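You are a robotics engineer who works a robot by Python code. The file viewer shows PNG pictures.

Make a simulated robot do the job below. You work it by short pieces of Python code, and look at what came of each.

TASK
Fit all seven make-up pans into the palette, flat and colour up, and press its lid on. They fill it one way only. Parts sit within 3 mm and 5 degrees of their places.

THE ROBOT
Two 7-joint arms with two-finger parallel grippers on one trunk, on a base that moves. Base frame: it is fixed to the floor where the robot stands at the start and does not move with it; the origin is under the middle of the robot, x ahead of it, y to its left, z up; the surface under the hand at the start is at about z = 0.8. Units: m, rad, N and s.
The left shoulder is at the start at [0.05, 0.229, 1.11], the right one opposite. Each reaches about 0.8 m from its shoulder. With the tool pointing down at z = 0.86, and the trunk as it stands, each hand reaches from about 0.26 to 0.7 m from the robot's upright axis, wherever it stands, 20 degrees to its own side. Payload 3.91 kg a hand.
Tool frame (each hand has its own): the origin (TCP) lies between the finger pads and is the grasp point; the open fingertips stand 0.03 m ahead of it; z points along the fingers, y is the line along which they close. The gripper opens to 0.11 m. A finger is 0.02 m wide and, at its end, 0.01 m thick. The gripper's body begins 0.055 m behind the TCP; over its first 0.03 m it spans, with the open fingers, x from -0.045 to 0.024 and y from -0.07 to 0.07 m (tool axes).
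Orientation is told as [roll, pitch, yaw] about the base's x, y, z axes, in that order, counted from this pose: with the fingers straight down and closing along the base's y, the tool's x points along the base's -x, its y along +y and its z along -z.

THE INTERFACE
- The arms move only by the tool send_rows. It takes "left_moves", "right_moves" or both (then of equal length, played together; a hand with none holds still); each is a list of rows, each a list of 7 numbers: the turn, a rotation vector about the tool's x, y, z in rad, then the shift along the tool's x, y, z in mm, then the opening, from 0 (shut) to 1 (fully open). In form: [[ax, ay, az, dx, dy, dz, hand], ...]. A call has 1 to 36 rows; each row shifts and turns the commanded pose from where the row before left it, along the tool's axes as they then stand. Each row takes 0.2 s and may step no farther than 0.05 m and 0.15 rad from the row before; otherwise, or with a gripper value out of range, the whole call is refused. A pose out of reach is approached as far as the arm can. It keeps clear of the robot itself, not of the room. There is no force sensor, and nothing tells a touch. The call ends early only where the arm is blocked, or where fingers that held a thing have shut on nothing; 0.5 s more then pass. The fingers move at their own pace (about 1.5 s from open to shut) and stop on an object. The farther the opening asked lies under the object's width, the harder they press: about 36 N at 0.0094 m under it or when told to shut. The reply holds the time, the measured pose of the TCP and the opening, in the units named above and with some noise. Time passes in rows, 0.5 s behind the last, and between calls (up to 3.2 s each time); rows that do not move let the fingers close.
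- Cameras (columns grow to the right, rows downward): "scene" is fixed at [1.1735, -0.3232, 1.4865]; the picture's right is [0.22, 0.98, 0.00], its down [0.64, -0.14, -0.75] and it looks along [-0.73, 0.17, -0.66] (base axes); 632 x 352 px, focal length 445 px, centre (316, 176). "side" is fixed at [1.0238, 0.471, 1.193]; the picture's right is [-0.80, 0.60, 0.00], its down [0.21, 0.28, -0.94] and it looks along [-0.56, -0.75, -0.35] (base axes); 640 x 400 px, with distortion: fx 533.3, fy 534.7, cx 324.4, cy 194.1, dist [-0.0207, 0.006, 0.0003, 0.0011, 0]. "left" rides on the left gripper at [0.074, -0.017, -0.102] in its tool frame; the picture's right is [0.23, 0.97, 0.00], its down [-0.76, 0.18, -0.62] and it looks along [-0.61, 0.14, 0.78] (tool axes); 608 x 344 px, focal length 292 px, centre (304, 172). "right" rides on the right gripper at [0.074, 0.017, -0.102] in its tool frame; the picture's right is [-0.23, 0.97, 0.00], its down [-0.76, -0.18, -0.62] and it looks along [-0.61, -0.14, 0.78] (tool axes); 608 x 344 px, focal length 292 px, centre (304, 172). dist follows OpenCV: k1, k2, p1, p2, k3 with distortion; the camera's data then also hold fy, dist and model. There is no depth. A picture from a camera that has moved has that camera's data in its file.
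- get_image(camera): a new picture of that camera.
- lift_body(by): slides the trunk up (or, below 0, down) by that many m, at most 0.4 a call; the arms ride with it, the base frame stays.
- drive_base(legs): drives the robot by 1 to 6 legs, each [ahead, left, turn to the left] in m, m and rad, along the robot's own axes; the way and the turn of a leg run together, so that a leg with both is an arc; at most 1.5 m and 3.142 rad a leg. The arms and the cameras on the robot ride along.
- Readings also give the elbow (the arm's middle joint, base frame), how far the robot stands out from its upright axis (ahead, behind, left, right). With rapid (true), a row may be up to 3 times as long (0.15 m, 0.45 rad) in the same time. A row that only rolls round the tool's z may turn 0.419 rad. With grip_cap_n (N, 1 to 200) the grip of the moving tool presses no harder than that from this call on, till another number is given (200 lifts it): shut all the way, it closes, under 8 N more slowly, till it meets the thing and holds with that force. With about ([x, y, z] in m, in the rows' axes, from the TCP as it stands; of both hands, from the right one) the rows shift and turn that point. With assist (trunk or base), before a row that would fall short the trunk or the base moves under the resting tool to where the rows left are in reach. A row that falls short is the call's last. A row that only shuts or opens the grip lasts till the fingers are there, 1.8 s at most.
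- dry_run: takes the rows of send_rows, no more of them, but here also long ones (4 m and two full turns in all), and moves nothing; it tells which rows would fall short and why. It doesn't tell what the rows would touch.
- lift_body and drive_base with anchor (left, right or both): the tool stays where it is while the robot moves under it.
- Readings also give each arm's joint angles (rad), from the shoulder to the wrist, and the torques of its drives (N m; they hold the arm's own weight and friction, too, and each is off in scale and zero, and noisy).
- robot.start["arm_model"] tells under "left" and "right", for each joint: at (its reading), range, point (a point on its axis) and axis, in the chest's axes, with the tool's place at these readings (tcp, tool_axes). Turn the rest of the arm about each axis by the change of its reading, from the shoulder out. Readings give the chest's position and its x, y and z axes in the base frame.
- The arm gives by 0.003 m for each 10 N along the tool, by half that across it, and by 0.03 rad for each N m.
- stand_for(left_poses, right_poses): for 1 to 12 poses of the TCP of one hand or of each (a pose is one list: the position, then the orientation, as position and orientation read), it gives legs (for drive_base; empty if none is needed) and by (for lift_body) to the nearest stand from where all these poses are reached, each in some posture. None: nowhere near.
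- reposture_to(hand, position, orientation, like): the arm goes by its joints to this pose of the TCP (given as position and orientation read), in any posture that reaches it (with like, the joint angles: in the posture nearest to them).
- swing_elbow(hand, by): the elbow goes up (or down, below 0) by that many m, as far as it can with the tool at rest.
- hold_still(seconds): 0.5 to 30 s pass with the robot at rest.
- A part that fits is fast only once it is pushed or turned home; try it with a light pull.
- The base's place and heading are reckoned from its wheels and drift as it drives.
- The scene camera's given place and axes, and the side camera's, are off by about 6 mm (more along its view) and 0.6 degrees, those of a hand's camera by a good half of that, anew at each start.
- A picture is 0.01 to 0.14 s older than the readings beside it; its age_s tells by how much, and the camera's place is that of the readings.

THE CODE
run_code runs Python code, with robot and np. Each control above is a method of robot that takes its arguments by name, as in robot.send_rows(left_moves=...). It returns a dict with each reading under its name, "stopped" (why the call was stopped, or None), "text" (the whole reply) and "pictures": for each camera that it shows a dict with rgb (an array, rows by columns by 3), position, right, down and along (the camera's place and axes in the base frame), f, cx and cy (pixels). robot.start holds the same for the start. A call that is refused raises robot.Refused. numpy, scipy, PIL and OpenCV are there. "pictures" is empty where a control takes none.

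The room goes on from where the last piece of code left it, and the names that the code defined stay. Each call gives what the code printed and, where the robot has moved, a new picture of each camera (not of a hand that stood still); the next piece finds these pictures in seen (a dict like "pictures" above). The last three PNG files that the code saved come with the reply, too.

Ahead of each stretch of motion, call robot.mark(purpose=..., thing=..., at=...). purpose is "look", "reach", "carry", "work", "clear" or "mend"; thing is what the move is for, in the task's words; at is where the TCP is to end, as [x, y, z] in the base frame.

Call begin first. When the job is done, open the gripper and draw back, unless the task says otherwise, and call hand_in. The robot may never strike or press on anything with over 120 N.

Request:
begin()

```text
The code runs in /workdir/runs/start0.
t: 0.0
left_position: [0.4166, 0.0286, 1.132]
left_orientation: [-0.001, 0.0, 0.002]
left_gripper_width: 0.1102
left_joint angles: [1.981, 0.295, -1.417, 1.527, -1.176, 1.845, -1.824]
left_joint torques: [8.7, -0.2, 7.35, -2.32, 0.03, -0.39, -0.23]
left_elbow: [0.3266, 0.3004, 1.2345]
right_position: [0.3473, -0.3395, 1.047]
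right_orientation: [0.001, -0.001, 0.001]
right_gripper_width: 0.1101
right_joint angles: [-0.19, 2.026, 0.401, 2.087, -1.093, 1.504, -2.505]
right_joint torques: [6.99, 7.77, 5.56, -2.89, -0.03, 0.07, 0.0]
right_elbow: [0.0964, -0.5041, 1.2502]
trunk travel left (down, up): [-0.33, 0.173]
robot x, y, heading: [0.0024, -0.0014, -0.007]
stands out: [0.461, 0.295, 0.362, 0.578]
chest position: [-0.0006, -0.0007, 1.1099]
chest axes: [[1.0, 0.0, 0.0], [0.0, 1.0, 0.0], [0.0, 0.0, 1.0]]
at 0 s; pictures: scene, right, left, side
```

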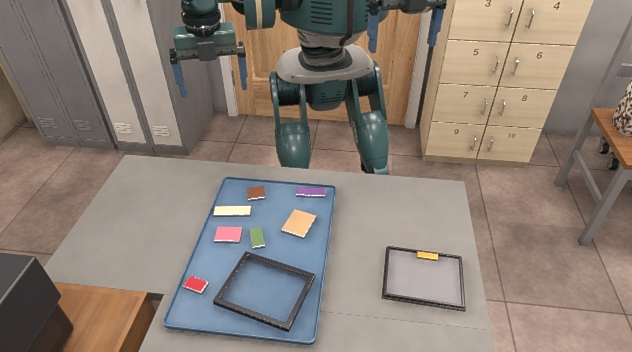

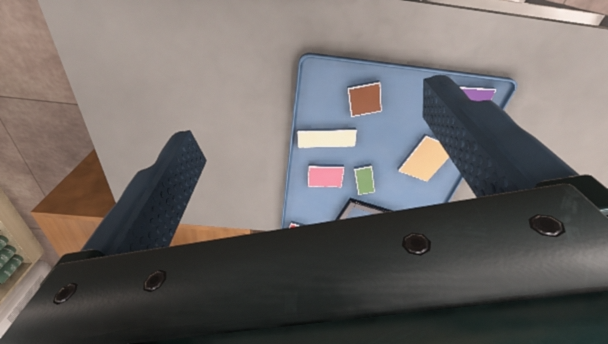

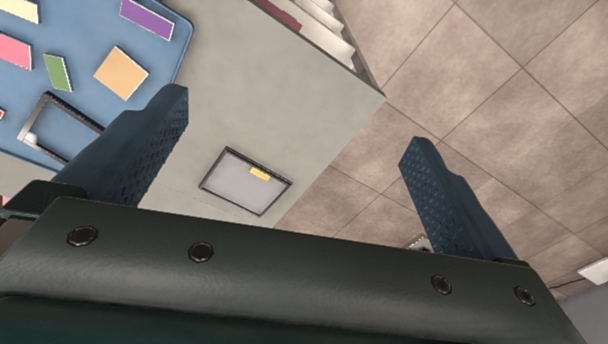

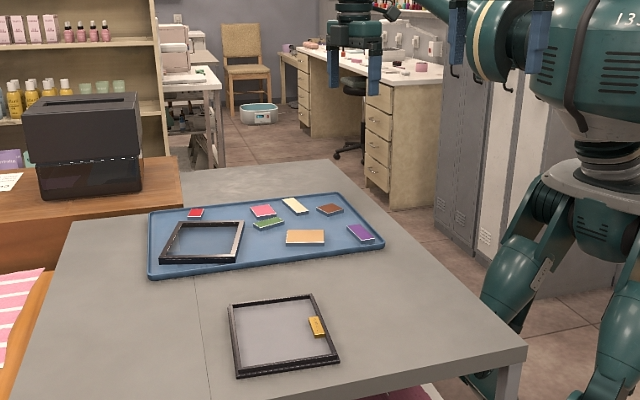

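```python
import numpy as np, cv2
from PIL import Image
print(robot.start.keys())
P=robot.start['pictures']
for k,v in P.items():
    print(k,{a:(b if a!='rgb' else b.shape) for a,b in v.items()})
def crop(img,box,s,name):
    x0,y0,x1,y1=box
    im=Image.fromarray(np.asarray(img).astype(np.uint8)).crop(box).resize(((x1-x0)*s,(y1-y0)*s),Image.BICUBIC)
    im.save(name)
crop(P['scene']['rgb'],(150,165,350,350),6,'a.png')
crop(P['side']['rgb'],(135,180,400,390),5,'b.png')
crop(P['scene']['rgb'],(370,230,480,325),9,'c.png')
print(robot.start['arm_model'])
```

```text
dict_keys(['stopped', 'text', 't', 'left_position', 'left_orientation', 'left_gripper_width', 'left_joint angles', 'left_joint torques', 'left_elbow', 'right_position', 'right_orientation', 'right_gripper_width', 'right_joint angles', 'right_joint torques', 'right_elbow', 'trunk travel left (down, up)', 'robot x, y, heading', 'stands out', 'chest position', 'chest axes', 'pictures', 'arm_model'])
scene {'position': array([ 1.1735, -0.3232,  1.4865]), 'right': array([0.2198, 0.9755, 0.    ]), 'down': array([ 0.6415, -0.1445, -0.7533]), 'along': array([-0.7349,  0.1656, -0.6576]), 'f': 445.2, 'cx': 316.0, 'cy': 176.0, 'age_s': 0.093, 'rgb': (352, 632, 3)}
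right {'position': array([ 0.2729, -0.3231,  1.1478]), 'right': array([0.2257, 0.9742, 0.    ]), 'down': array([ 0.7621, -0.1767,  0.6229]), 'along': array([ 0.6068, -0.1406, -0.7823]), 'f': 292.1, 'cx': 304.0, 'cy': 172.0, 'age_s': 0.014, 'rgb': (344, 608, 3)}
left {'position': array([0.3393, 0.0089, 1.2342]), 'right': array([-0.2278,  0.9738, -0.0011]), 'down': array([0.7618, 0.179 , 0.6226]), 'along': array([ 0.6063,  0.1409, -0.7826]), 'f': 292.1, 'cx': 304.0, 'cy': 172.0, 'age_s': 0.04, 'rgb': (344, 608, 3)}
side {'position': array([1.0238, 0.471 , 1.193 ]), 'right': array([-0.7993,  0.6009,  0.    ]), 'down': array([ 0.2096,  0.2788, -0.9372]), 'along': array([-0.5632, -0.7491, -0.3488]), 'f': 533.3, 'cx': 324.4, 'cy': 194.1, 'fy': 534.7, 'dist': array([-0.0207,  0.006 ,  0.0003,  0.0011,  0.    ]), 'model': 'radial', 'age_s': 0.094, 'rgb': (400, 640, 3)}
{'left': {'at': [1.98112, 0.29583, -1.41791, 1.52769, -1.17583, 1.84499, -1.82335], 'range': [[-1.15192, 2.96706], [-0.40143, 2.56563], [-2.56563, 2.56563], [0.03491, 2.51327], [-2.86234, 2.86234], [-2.00713, 2.00713], [-3.00197, 3.00197]], 'point': [[0.05, 0.1646, 0.0], [0.05, 0.229, 0.0], [0.1316, 0.2561, 0.0355], [0.326, 0.3004, 0.1234], [0.3665, 0.2176, 0.1568], [0.4156, 0.0275, 0.212], [0.4156, 0.0275, 0.157]], 'axis': [[0.0, -1.0, 0.0], [-0.3989, 0.0, 0.917], [-0.8772, -0.2915, -0.3816], [0.435, -0.1457, -0.8886], [-0.241, 0.932, -0.2708], [0.9682, 0.2503, -0.0002], [0.0001, 0.0002, 1.0]], 'slides': [False, False, False, False, False, False, False], 'tcp': [0.4156, 0.0275, 0.022], 'tool_axes': [[-1.0, -0.0004, 0.0001], [-0.0004, 1.0, -0.0002], [-0.0001, -0.0002, -1.0]]}, 'right': {'at': [-0.19111, 2.02633, 0.4016, 2.08794, -1.0924, 1.50482, -2.50472], 'range': [[-1.15192, 2.96706], [-0.40143, 2.56563], [-2.56563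, 2.56563], [0.03491, 2.51327], [-2.86234, 2.86234], [-2.00713, 2.00713], [-3.00197, 3.00197]], 'point': [[0.05, -0.1646, 0.0], [0.05, -0.229, 0.0], [0.0578, -0.3125, 0.0402], [0.0953, -0.504, 0.1373], [0.1834, -0.4609, 0.1401], [0.347, -0.3398, 0.1267], [0.347, -0.3398, 0.0717]], 'axis': [[0.0, -1.0, 0.0], [-0.9818, 0.0, 0.1899], [0.0835, -0.8981, 0.4319], [-0.2267, 0.4049, 0.8858], [0.8021, 0.5935, -0.066], [-0.5948, 0.8039, 0.0], [0.0, 0.0, -1.0]], 'slides': [False, False, False, False, False, False, False], 'tcp': [0.347, -0.3398, -0.0633], 'tool_axes': [[-1.0, -0.0001, 0.0], [-0.0001, 1.0, 0.0], [0.0, 0.0, -1.0]]}}
at 0 s; pictures: a.png, b.png, c.png
```

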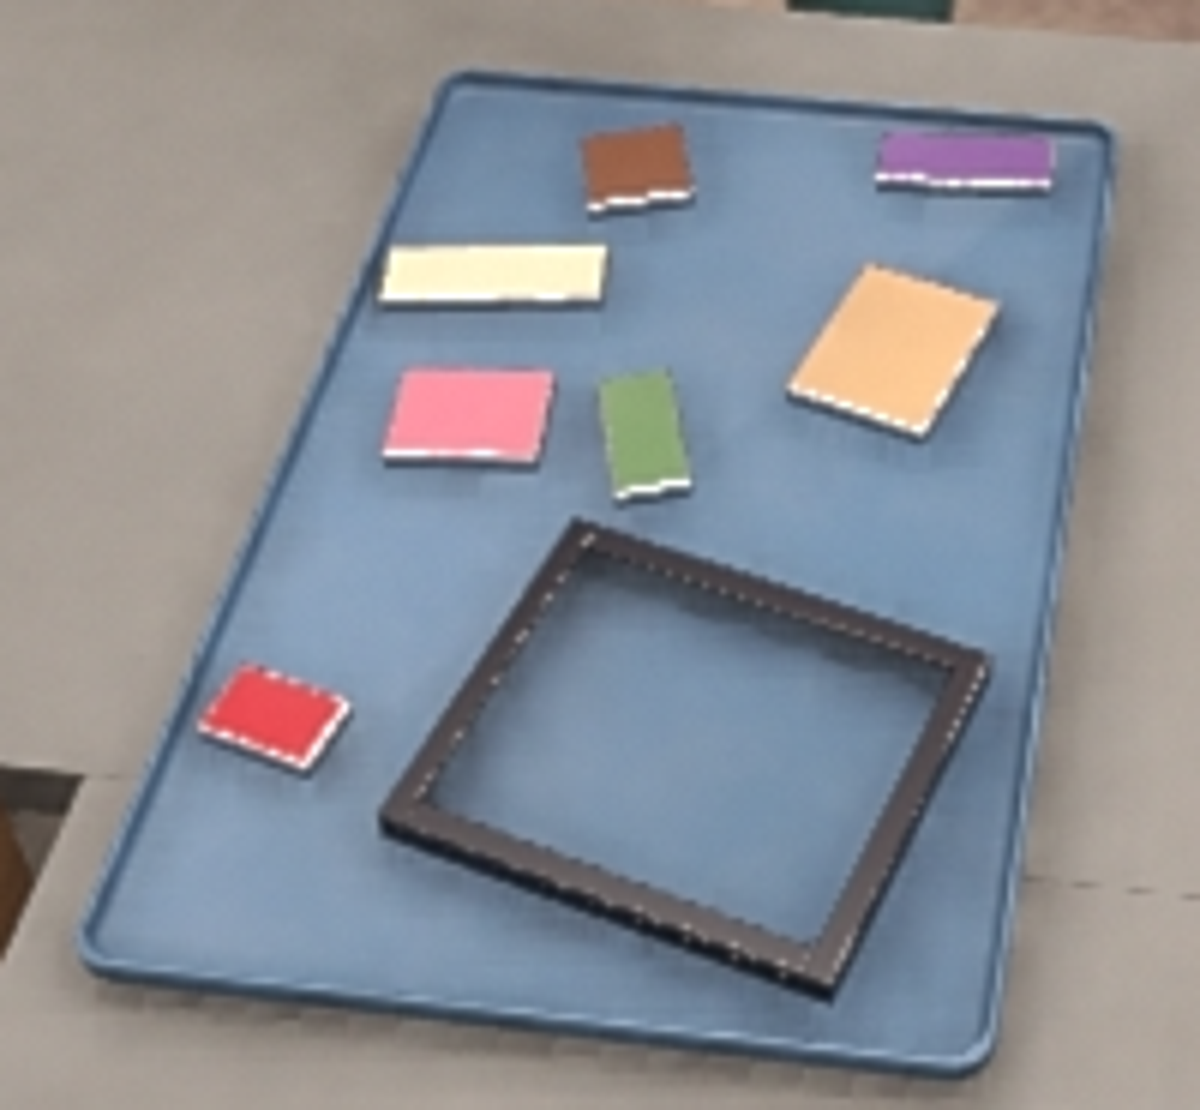

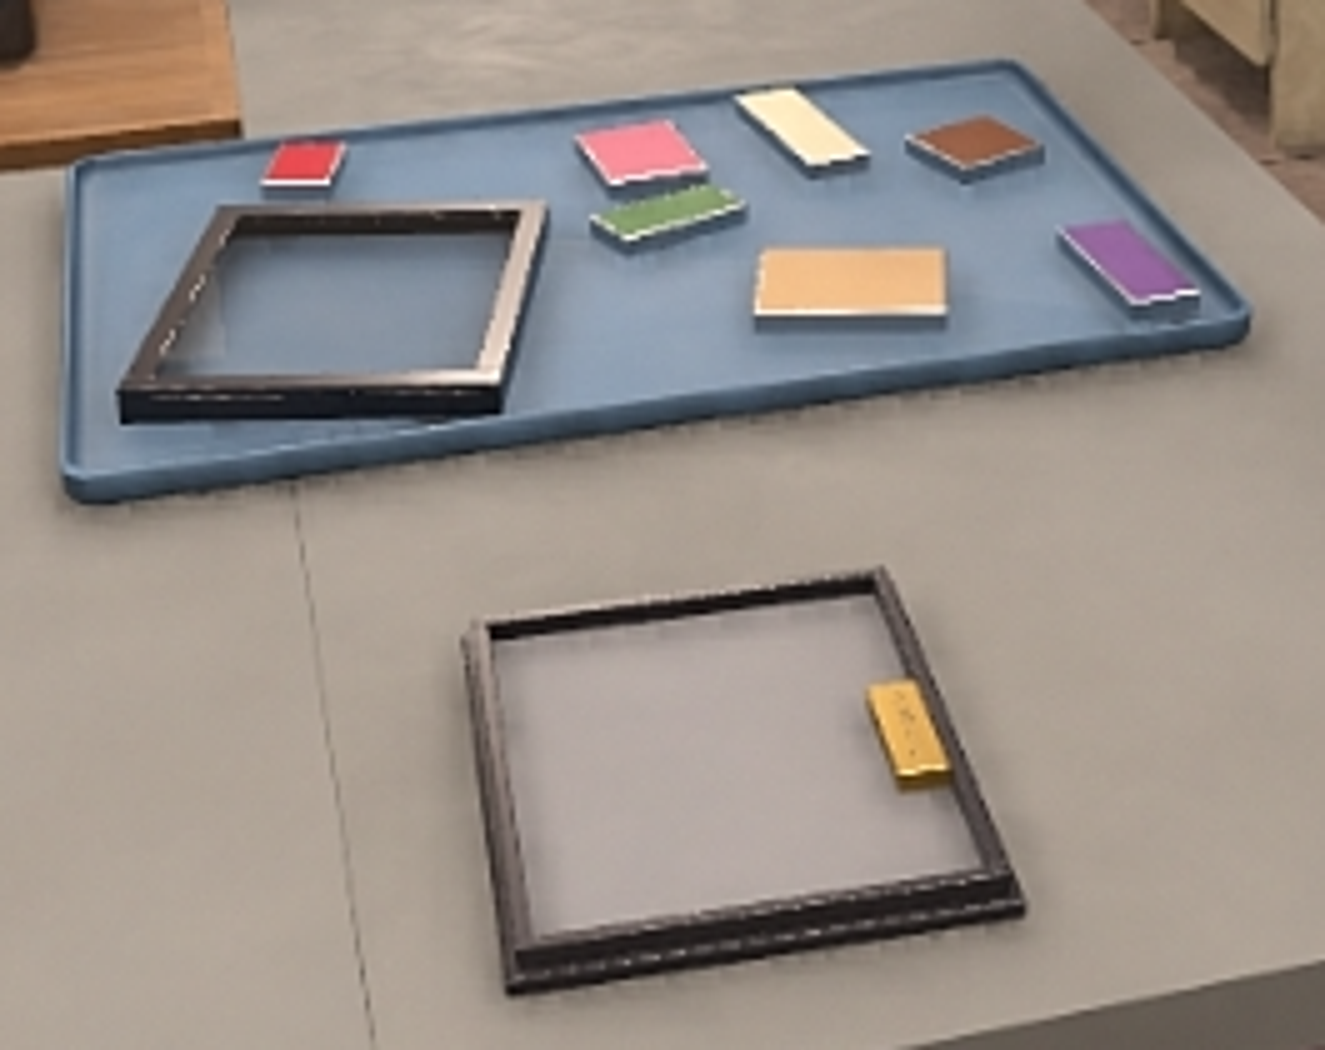

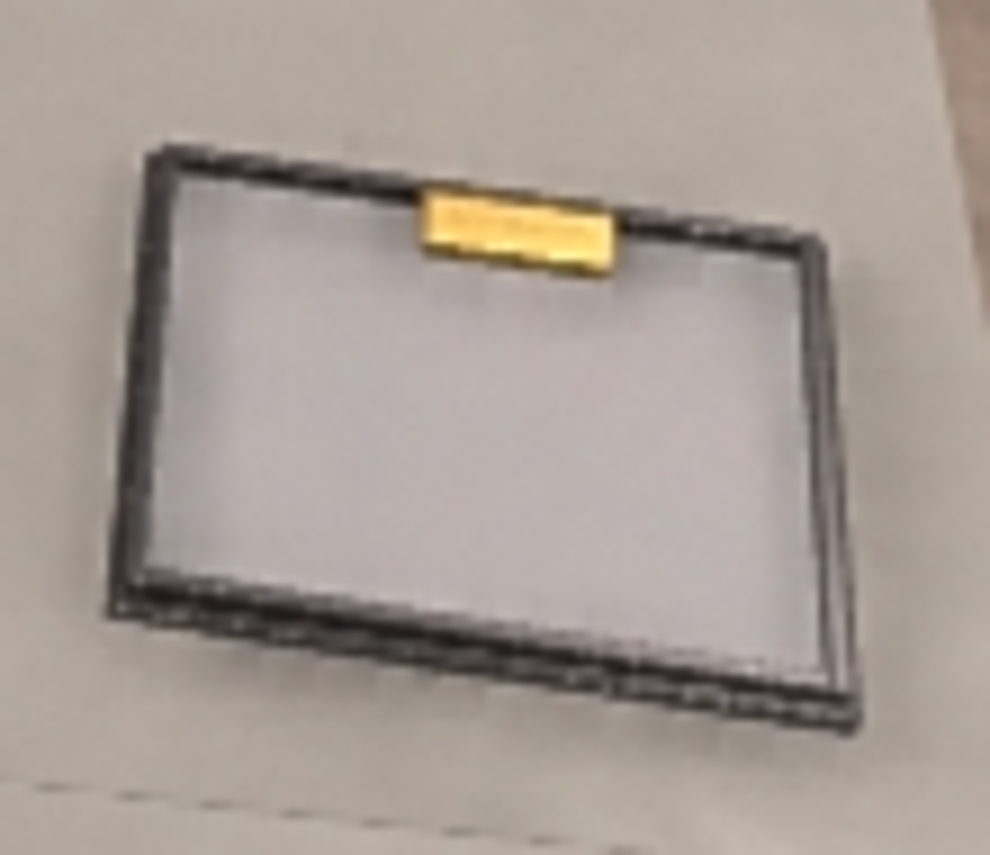

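```python
def grab(cam,n=6):
    ims=[];last=None;pos=[];R=[]
    for i in range(n):
        r=robot.get_image(camera=cam)
        p=r['pictures'][cam]
        ims.append(p['rgb'].astype(np.float32));pos.append(p['position']);R.append([p['right'],p['down'],p['along']])
        last=p
    d=dict(last); d['rgb']=np.mean(ims,0); d['position']=np.mean(pos,0)
    Rm=np.mean(R,0); u,s,vt=np.linalg.svd(Rm); Rm=u@vt
    d['right'],d['down'],d['along']=Rm
    d['pos_std']=np.std(pos,0); d['reading']={k:v for k,v in r.items() if k not in('pictures','text')}
    return d
A={c:grab(c,6) for c in ['scene','side','left','right']}
for c in A: print(c,A[c]['position'],A[c]['pos_std'],A[c]['right'],A[c]['down'],A[c]['along'])
print(A['left']['reading'])
crop(A['right']['rgb'],(280,45,520,235),5,'a.png')
crop(A['left']['rgb'],(0,0,310,230),4,'b.png')
crop(A['side']['rgb'],(215,280,355,390),9,'c.png')
```

```text
scene [ 1.1735 -0.3232  1.4865] [0.00000000e+00 0.00000000e+00 2.22044605e-16] [2.19800511e-01 9.75544840e-01 1.96767872e-05] [ 0.64154014 -0.14453055 -0.75335063] [-0.73492447  0.16559948 -0.65761906]
side [1.0238 0.471  1.193 ] [2.22044605e-16 5.55111512e-17 2.22044605e-16] [-7.99306330e-01  6.00923782e-01  4.40002217e-06] [ 0.20959836  0.27879979 -0.93719753] [-0.56318551 -0.74910699 -0.34879907]
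left [0.3393 0.0089 1.2342] [0.00000000e+00 0.00000000e+00 2.22044605e-16] [-0.22779879  0.97370755 -0.00114501] [0.76185012 0.17896683 0.62253937] [ 0.60637621  0.14094139 -0.78258764]
right [ 0.2729 -0.3231  1.1478] [0. 0. 0.] [2.25756204e-01 9.74183830e-01 3.51504982e-05] [ 0.76210876 -0.17663266  0.62288935] [ 0.60681494 -0.14059435 -0.78230995]
{'stopped': None, 'taken': ''}
at 0 s; pictures: a.png, b.png, c.png
```

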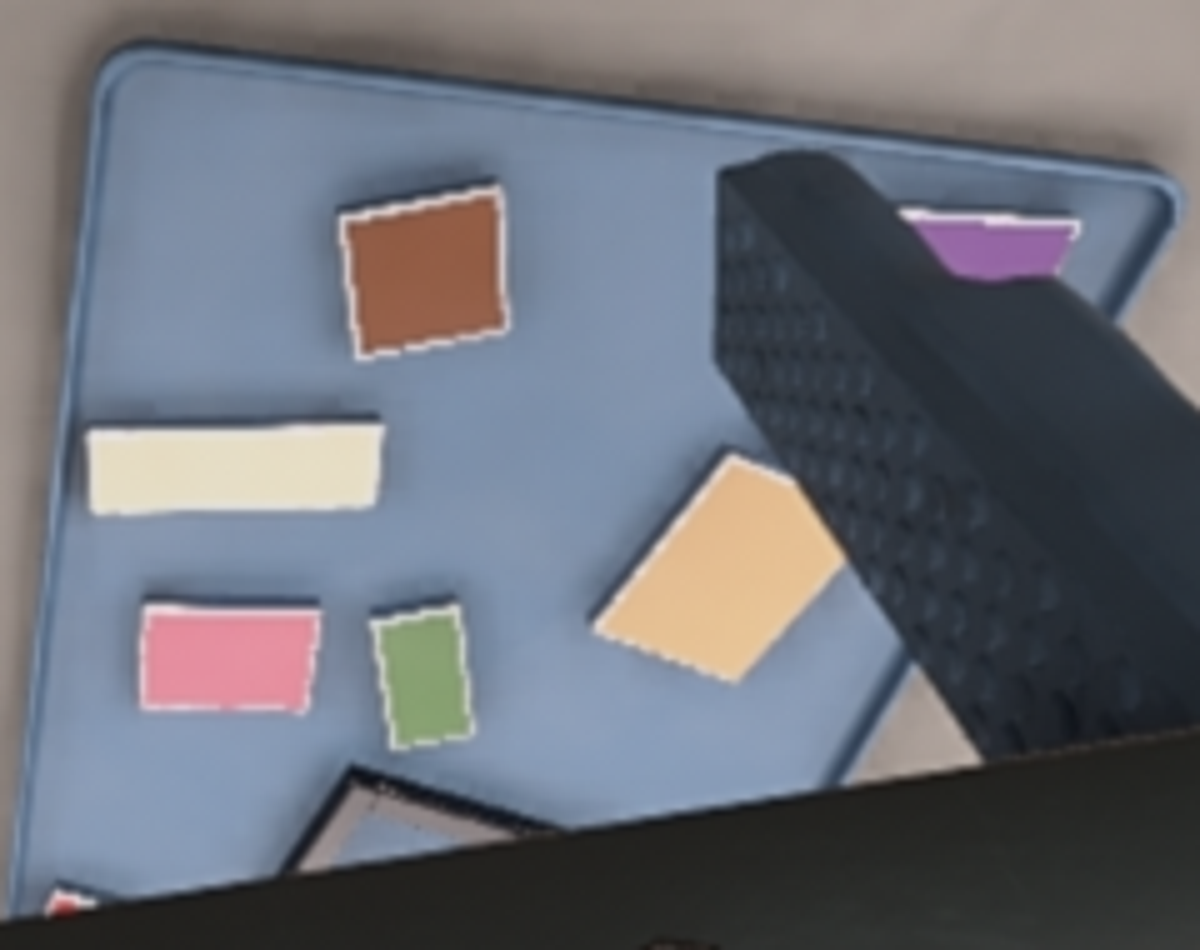

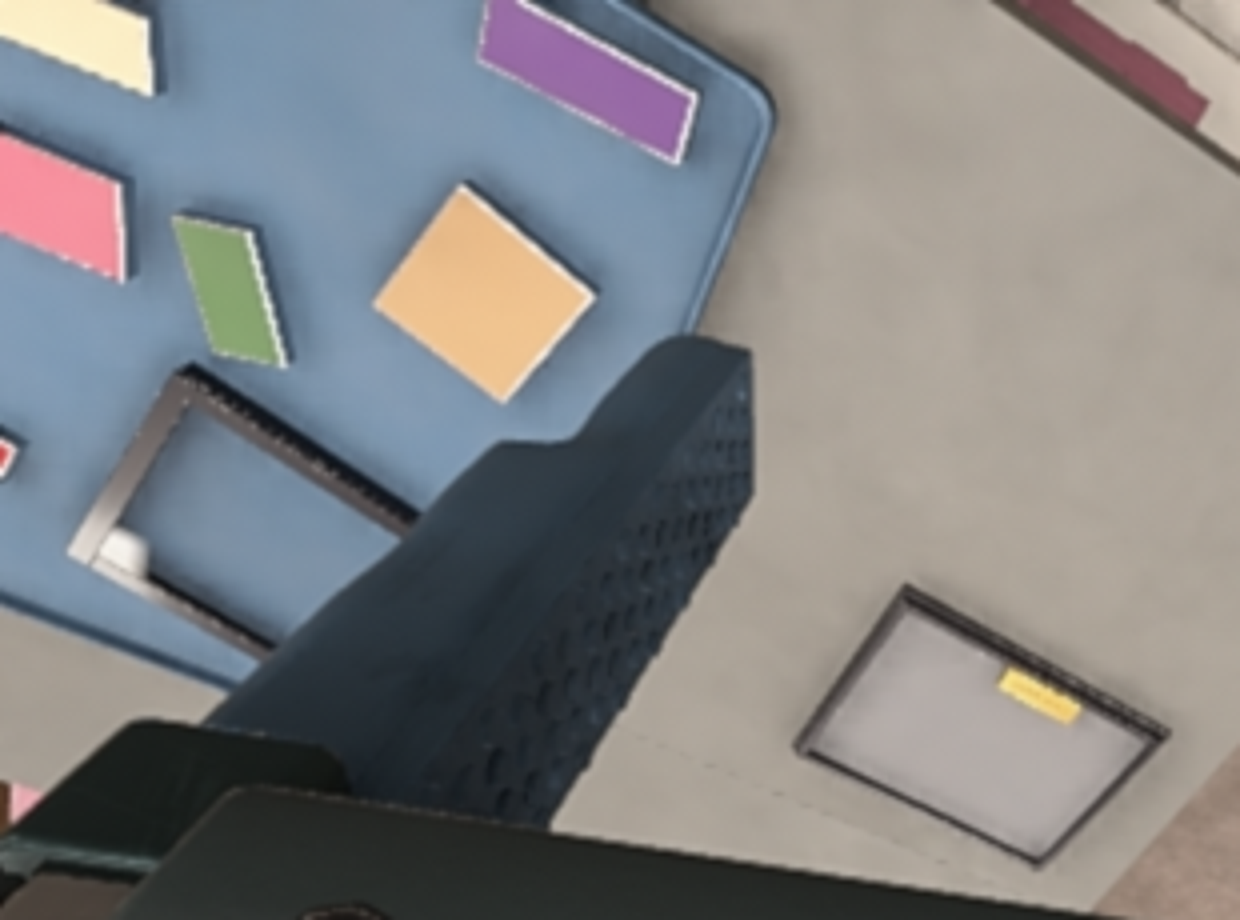

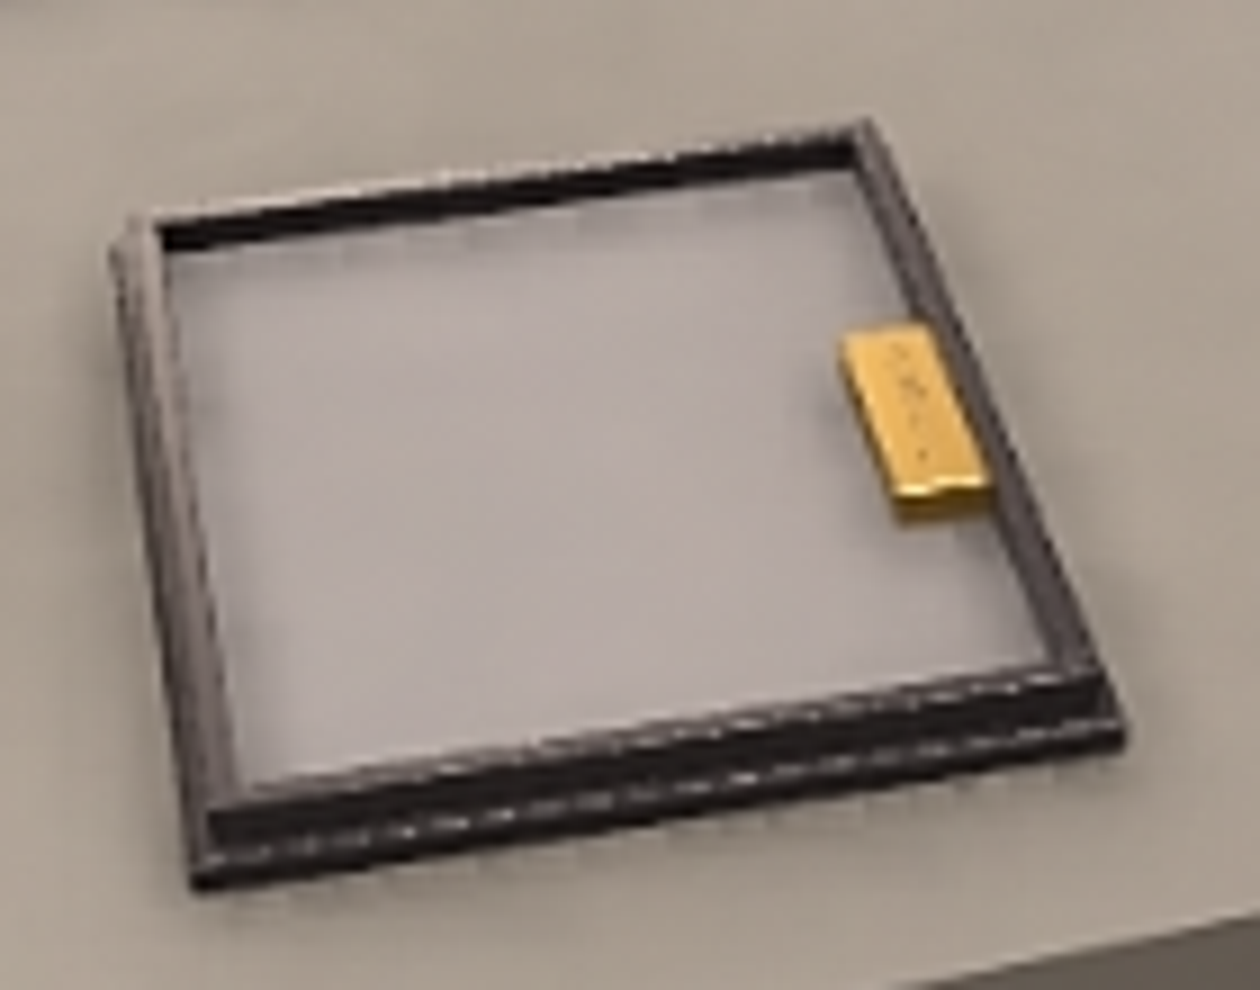

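```python
from scipy.spatial.transform import Rotation as Rot
from scipy.optimize import least_squares
def camR(c): return np.array([c['right'],c['down'],c['along']])
def proj(c,X,d=None):
    X=np.atleast_2d(X); R=camR(c); p=np.array(c['position'])
    Y=(X-p)@R.T
    if d is not None:
        Y=Rot.from_rotvec(d[3:6]).apply(Y-d[:3])
    x=Y[:,0]/Y[:,2]; y=Y[:,1]/Y[:,2]
    if 'dist' in c:
        k1,k2,p1,p2,k3=c['dist']; r2=x*x+y*y; g=1+k1*r2+k2*r2*r2+k3*r2**3
        x,y=x*g+2*p1*x*y+p2*(r2+2*x*x), y*g+p1*(r2+2*y*y)+2*p2*x*y
    return np.stack([c['f']*x+c['cx'],c.get('fy',c['f'])*y+c['cy']],1)
def cv(o,s,L): return [None if q is None else (o[0]+q[0]/s,o[1]+q[1]/s) for q in L]
obs={}
o=(150,165);s=6
obs['scene']={k:cv(o,s,v) for k,v in dict(
brown=[(580,137),(680,123),(695,195),(589,211)],purple=[(882,131),(1055,136),(1053,189),(876,183)],
cream=[(388,245),(607,243),(601,299),(379,303)],orange=[(868,263),(1000,301),(923,436),(787,391)],
pink=[(403,368),(555,371),(537,461),(383,460)],green=[(598,378),(670,370),(691,487),(615,499)],
red=[(245,662),(351,699),(306,767),(197,727)],lid=[(576,518),(991,657),(833,981),(379,815)],
lidb=[None,None,(833,1001),(381,835)]).items()}
obs['scene'].update({k:cv((370,230),9,v) for k,v in dict(
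gold=[(425,190),(616,211),(613,265),(421,241)],palb=[None,None,(858,738),(108,618)],wall=[(158,143),(820,232),(850,692),(128,581)]).items()})
o=(135,180);s=5
obs['side']={k:cv(o,s,v) for k,v in dict(
red=[(346,142),(331,184),(262,185),(279,143)],pink=[(671,120),(709,170),(613,186),(574,135)],
cream=[(795,87),(870,155),(811,167),(735,95)],brown=[(987,116),(1045,143),(964,170),(905,142)],
green=[(714,184),(747,206),(624,243),(590,219)],orange=[(945,247),(947,314),(755,316),(762,249)],
purple=[(1122,220),(1200,294),(1136,305),(1058,229)],lid=[(548,200),(502,381),(118,389),(221,205)],
lidb=[None,(502,413),(120,423),None]).items()}
obs['side'].update({k:cv((215,280),9,v) for k,v in dict(
gold=[(925,322),(992,487),(895,498),(838,334)],palb=[None,(1127,750),(192,895),None],wall=[(870,116),(1100,672),(207,812),(132,212)],
floor=[(853,168),None,None,(163,252)]).items()})
obs['right']={k:cv((280,45),5,v) for k,v in dict(
brown=[(338,216),(500,185),(510,328),(358,360)],cream=[(86,430),(384,425),(377,506),(92,515)],
pink=[(143,605),(321,609),(306,712),(140,709)],green=[(371,620),(459,604),(476,736),(393,750)],
orange=[(732,453),None,(736,684),(593,628)],purple=[None,(1081,220),None,None]).items()}
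obs['left']={k:cv((0,0),4,v) for k,v in dict(
cream=[None,(149,18),(155,95),None],pink=[None,(123,182),(126,282),None],green=[(173,216),(251,230),(289,366),(213,353)],
orange=[(463,184),(596,296),(503,403),(373,302)],purple=[None,(698,95),(680,164),(477,60)],
gold=[(1010,668),(1082,708),(1070,724),(998,686)],palb=[(906,582),(1171,732),None,None],lid=[(176,374),None,None,(67,552)]).items()}
pans=['brown','purple','cream','orange','pink','green','red']
objs=pans+['lid','lidb','gold','palb','wall','floor']
SG=np.array([[-1,-1],[-1,1],[1,1],[1,-1]])
def rect(cx,cy,th,a,b,z):
    c,s=np.cos(th),np.sin(th); q=SG*[a/2,b/2]
    return np.stack([cx+c*q[:,0]-s*q[:,1],cy+s*q[:,0]+c*q[:,1],np.full(4,z)],1)
def ray(c,uv,d=None):
    uv=np.atleast_2d(np.array(uv,float))
    x=(uv[:,0]-c['cx'])/c['f']; y=(uv[:,1]-c['cy'])/c.get('fy',c['f'])
    if 'dist' in c:
        q=cv2.undistortPoints(np.stack([x,y],1)[:,None,:],np.eye(3),np.array(c['dist']))[:,0]; x,y=q.T
    v=np.stack([x,y,np.ones_like(x)],1); R=camR(c); p=np.array(c['position'],float)
    if d is not None:
        v=Rot.from_rotvec(d[3:6]).inv().apply(v); p=p+d[:3]@R
    return p,v@R
def back(c,uv,z,d=None):
    p,v=ray(c,uv,d); return p+v*((z-p[2])/v[:,2])[:,None]
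x0=[]
for k in pans+['lid','gold','wall']:
    X=back(A['scene'],obs['scene'][k],0.81); c=X.mean(0); e=X[3]-X[0]+X[2]-X[1]; f=X[1]-X[0]+X[2]-X[3]
    x0+=[c[0],c[1],np.arctan2(e[1],e[0]),np.linalg.norm(e)/2,np.linalg.norm(f)/2]
cams=['scene','side','right','left']
x0+= [0.81,0.815,0.803,0.81,0.81,0.8,0.803,0.003,0.004]+[0]*24
def unpack(x):
    M={}
    for i,k in enumerate(pans): M[k]=rect(*x[5*i:5*i+5],x[50])
    M['lid']=rect(*x[35:40],x[51]);M['lidb']=rect(*x[35:40],x[52]);M['gold']=rect(*x[40:45],x[53])
    M['wall']=rect(*x[45:50],x[54]);M['palb']=rect(*x[45:48],x[48]+2*x[57],x[49]+2*x[57],x[55]);M['floor']=rect(*x[45:48],x[48]-2*x[58],x[49]-2*x[58],x[56])
    D={c:x[59+6*i:65+6*i] for i,c in enumerate(cams)}
    return M,D
def res(x):
    M,D=unpack(x);r=[]
    for c in cams:
        for k,L in obs[c].items():
            uv=proj(A[c],M[k],D[c])
            for j,q in enumerate(L):
                if q is not None: r+=list((uv[j]-q)/0.4)
        f=1 if c in('scene','side') else 0.55
        r+=list(D[c][:3]/(0.004*f))+list(D[c][3:]/(0.007*f))
    return np.array(r)
S=least_squares(res,np.array(x0),x_scale='jac',loss='soft_l1');x=S.x
print(np.sqrt(np.mean(S.fun**2)))
for i,k in enumerate(pans+['lid','gold','wall']): print(k,np.round(x[5*i:5*i+2],4),round(np.degrees(x[5*i+2]),1),np.round(x[5*i+3:5*i+5]*1000,1))
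print(np.round(x[50:59],4)); M0,D0=unpack(x); print({k:np.round(v,4) for k,v in D0.items()})
xBA=x.copy()
```

```text
0.6897105786795291
brown [ 0.4404 -0.2888] -0.8 [39.  38.1]
purple [ 0.4654 -0.1695] -16.1 [24.9 65. ]
cream [ 0.4841 -0.3448] -11.8 [25.7 78.2]
orange [ 0.5512 -0.2136] -36.6 [64.6 51.3]
pink [ 0.5489 -0.3588] -14.7 [39.3 51.5]
green [ 0.5701 -0.3027] -0.2 [52.3 25.2]
red [ 0.6566 -0.4258] -33.9 [25.6 38.2]
lid [ 0.6951 -0.3034] -34.9 [118.4 144.2]
gold [0.6909 0.0101] -23.5 [13.  39.9]
wall [ 0.7306 -0.0143] -23.6 [113. 139.]
[0.8105 0.8155 0.8047 0.8108 0.8109 0.8009 0.8056 0.0028 0.0042]
{'scene': array([ 0.0028, -0.0026, -0.0004,  0.0003, -0.003 , -0.0047]), 'side': array([ 0.0009, -0.0042,  0.0004,  0.001 ,  0.0022, -0.0026]), 'right': array([-0.0025,  0.0004,  0.0028, -0.0032,  0.0045, -0.004 ]), 'left': array([ 0.0018, -0.0001,  0.0002,  0.0005, -0.0034,  0.0001])}
at 0 s; pictures: none, as the robot has not moved
```

```python
sz=dict(brown=(3,3),purple=(2,5),cream=(2,6),orange=(5,4),pink=(3,4),green=(4,2),red=(2,3))
G=np.full((8,10),'.',dtype='U2');G[0,4:7]='##'
sols=[]
def solve(left,pl):
    e=np.argwhere(G=='.')
    if len(e)==0: sols.append(dict(pl)); print('\n'.join(' '.join(r) for r in G),'\n'); return
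    i,j=e[0]
    for k in left:
        for a,b in {sz[k],sz[k][::-1]}:
            if i+a<=8 and j+b<=10 and (G[i:i+a,j:j+b]=='.').all():
                G[i:i+a,j:j+b]=k[:2]; solve([q for q in left if q!=k],pl+[(k,(int(i),int(j),a,b))]); G[i:i+a,j:j+b]='.'
solve(pans,[]);print(sols)
crop(A['side']['rgb'],(315,0,400,105),10,'a.png')
crop(A['scene']['rgb'],(160,0,260,105),10,'b.png')
crop(A['side']['rgb'],(150,210,255,275),12,'c.png')
```

```text
cr cr gr gr ## ## ## pi pi pi
cr cr gr gr br br br pi pi pi
cr cr gr gr br br br pi pi pi
cr cr gr gr br br br pi pi pi
cr cr re re re or or or or or
cr cr re re re or or or or or
pu pu pu pu pu or or or or or
pu pu pu pu pu or or or or or 

[{'cream': (0, 0, 6, 2), 'green': (0, 2, 4, 2), 'pink': (0, 7, 4, 3), 'brown': (1, 4, 3, 3), 'red': (4, 2, 2, 3), 'orange': (4, 5, 4, 5), 'purple': (6, 0, 2, 5)}]
at 0 s; pictures: a.png, b.png, c.png
```

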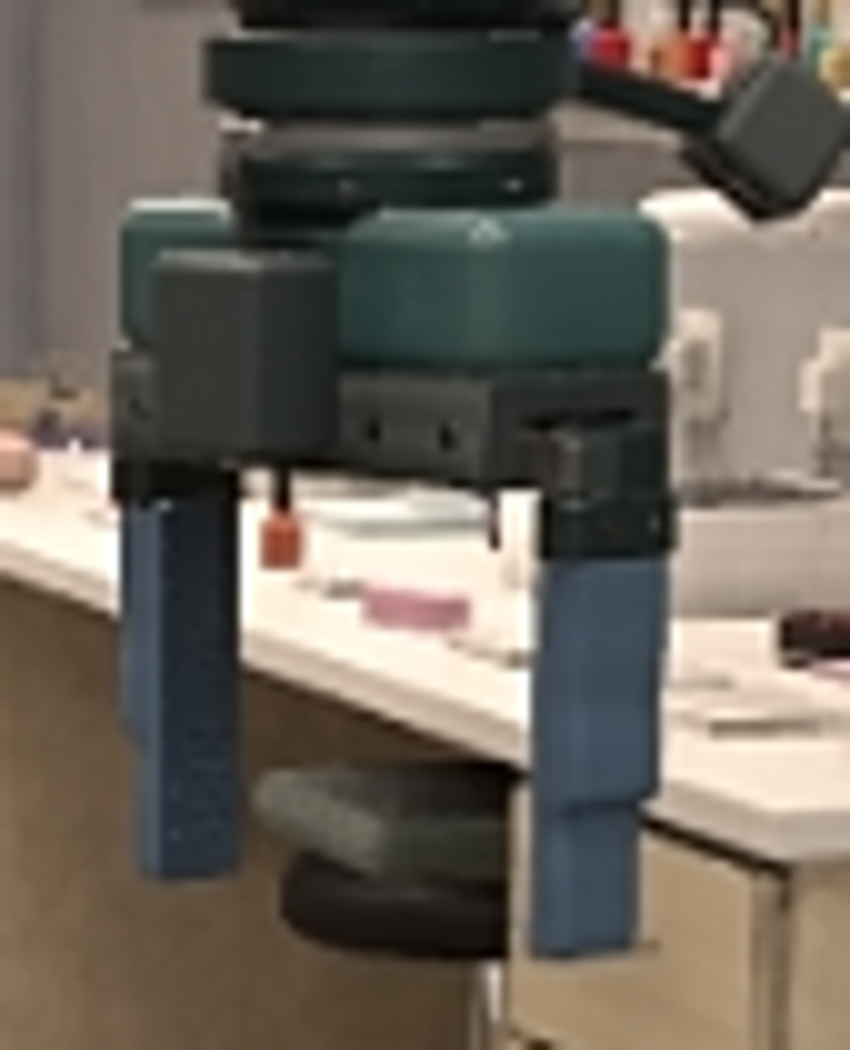

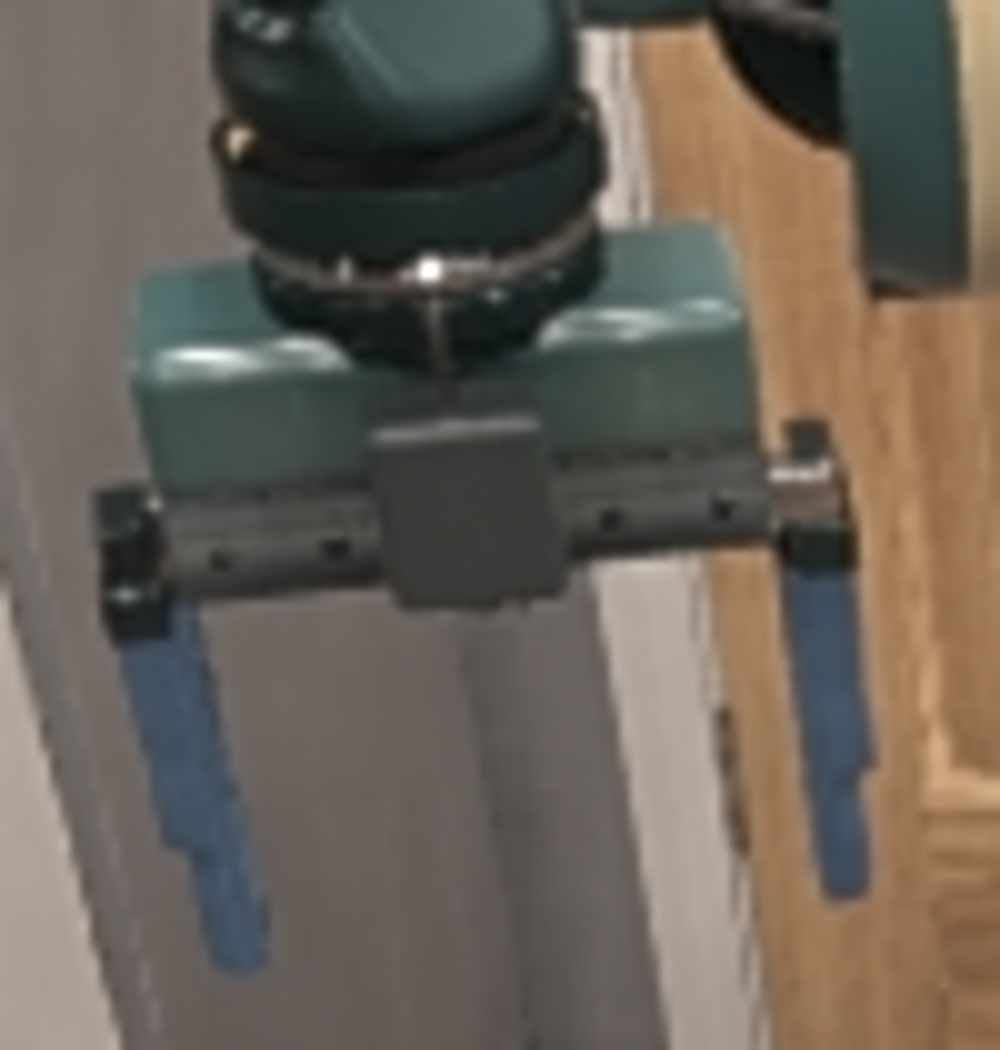

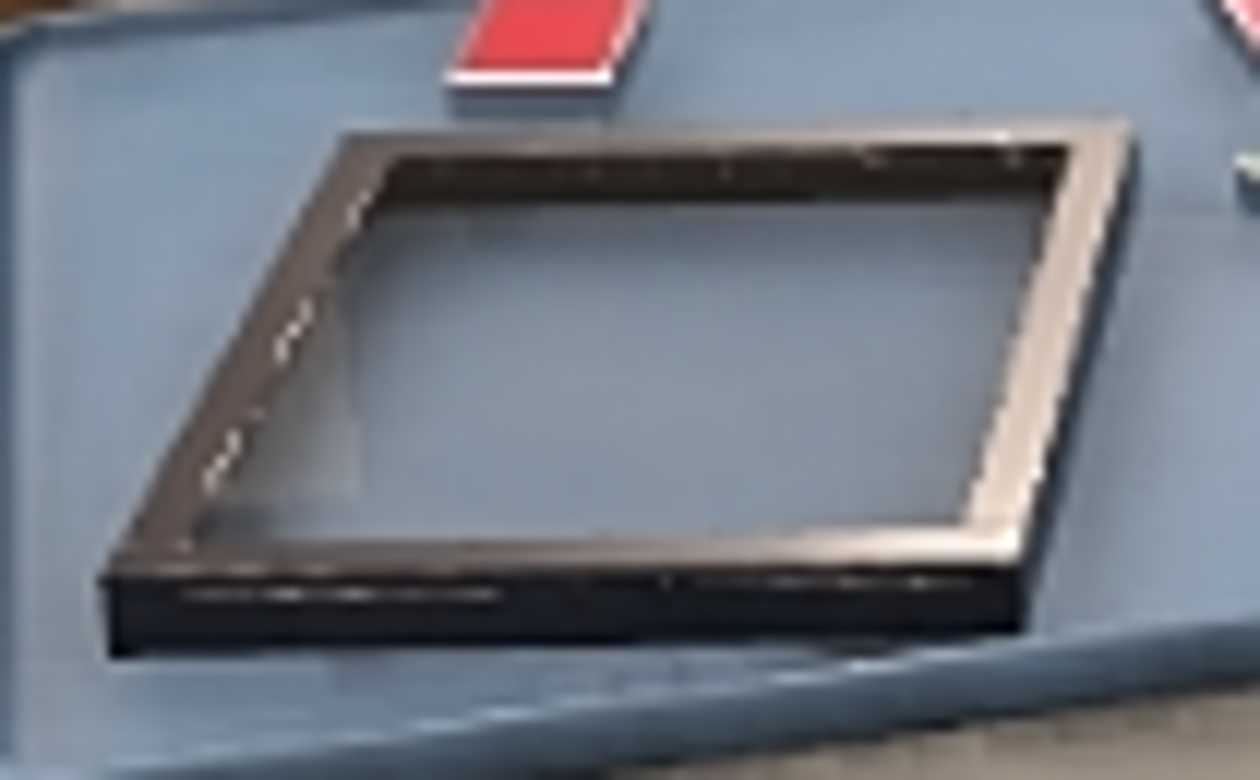

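```python
print('table',back(A['scene'],[(124,155),(465,181),(490,350)],0.801,D0['scene']))
print('table side',back(A['side'],[(528,345),(329,158)],0.801,D0['side']))
print('tray',back(A['scene'],cv((150,165),6,[(445,68),(1120,122),(990,1070),(75,965)]),0.811,D0['scene']))
crop(A['side']['rgb'],(400,130,640,400),4,'a.png')
crop(A['scene']['rgb'],(250,30,420,200),6,'b.png')
crop(A['left']['rgb'],(230,0,608,290),3,'c.png')
d=np.radians
rp=[[0.4404,-0.2888,0.838,0,0,d(-90)],[0.4654,-0.1695,0.838,0,0,d(-16)],[0.4841,-0.3448,0.838,0,0,d(-102)],[0.6566,-0.4258,0.838,0,0,d(-34)],[0.78,0.01,0.84,0,0,d(-23.6)],[0.78,0.01,0.9,0,0,d(-113.6)],[0.648,-0.37,0.838,0,0,d(-35)]]
lp=[[0.742,-0.236,0.838,0,0,d(145)],[0.763,0.061,0.838,0,0,d(156)]]
print(robot.stand_for(left_poses=lp,right_poses=rp))
lp=[[0.742,-0.236,0.838,0,0,d(-35)],[0.763,0.061,0.838,0,0,d(-24)]]
print(robot.stand_for(left_poses=lp,right_poses=rp))
```

```text
table [[ 0.21992134 -0.59086038  0.801     ]
 [ 0.50075498  0.18818731  0.801     ]
 [ 0.88713045  0.03424431  0.801     ]]
table side [[ 0.50329021  0.18623348  0.801     ]
 [ 0.21722333 -0.58519168  0.801     ]]
tray [[ 0.36950828 -0.35375104  0.811     ]
 [ 0.45833911 -0.10832461  0.811     ]
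 [ 0.8171289  -0.24074811  0.811     ]
 [ 0.72928572 -0.4821036   0.811     ]]
{'stopped': None, 'text': 'legs: None\nby: None', 'legs': None, 'by': None, 'pictures': {}}
{'stopped': None, 'text': 'legs: None\nby: None', 'legs': None, 'by': None, 'pictures': {}}
at 0 s; pictures: scene, side, a.png, b.png, c.png
```

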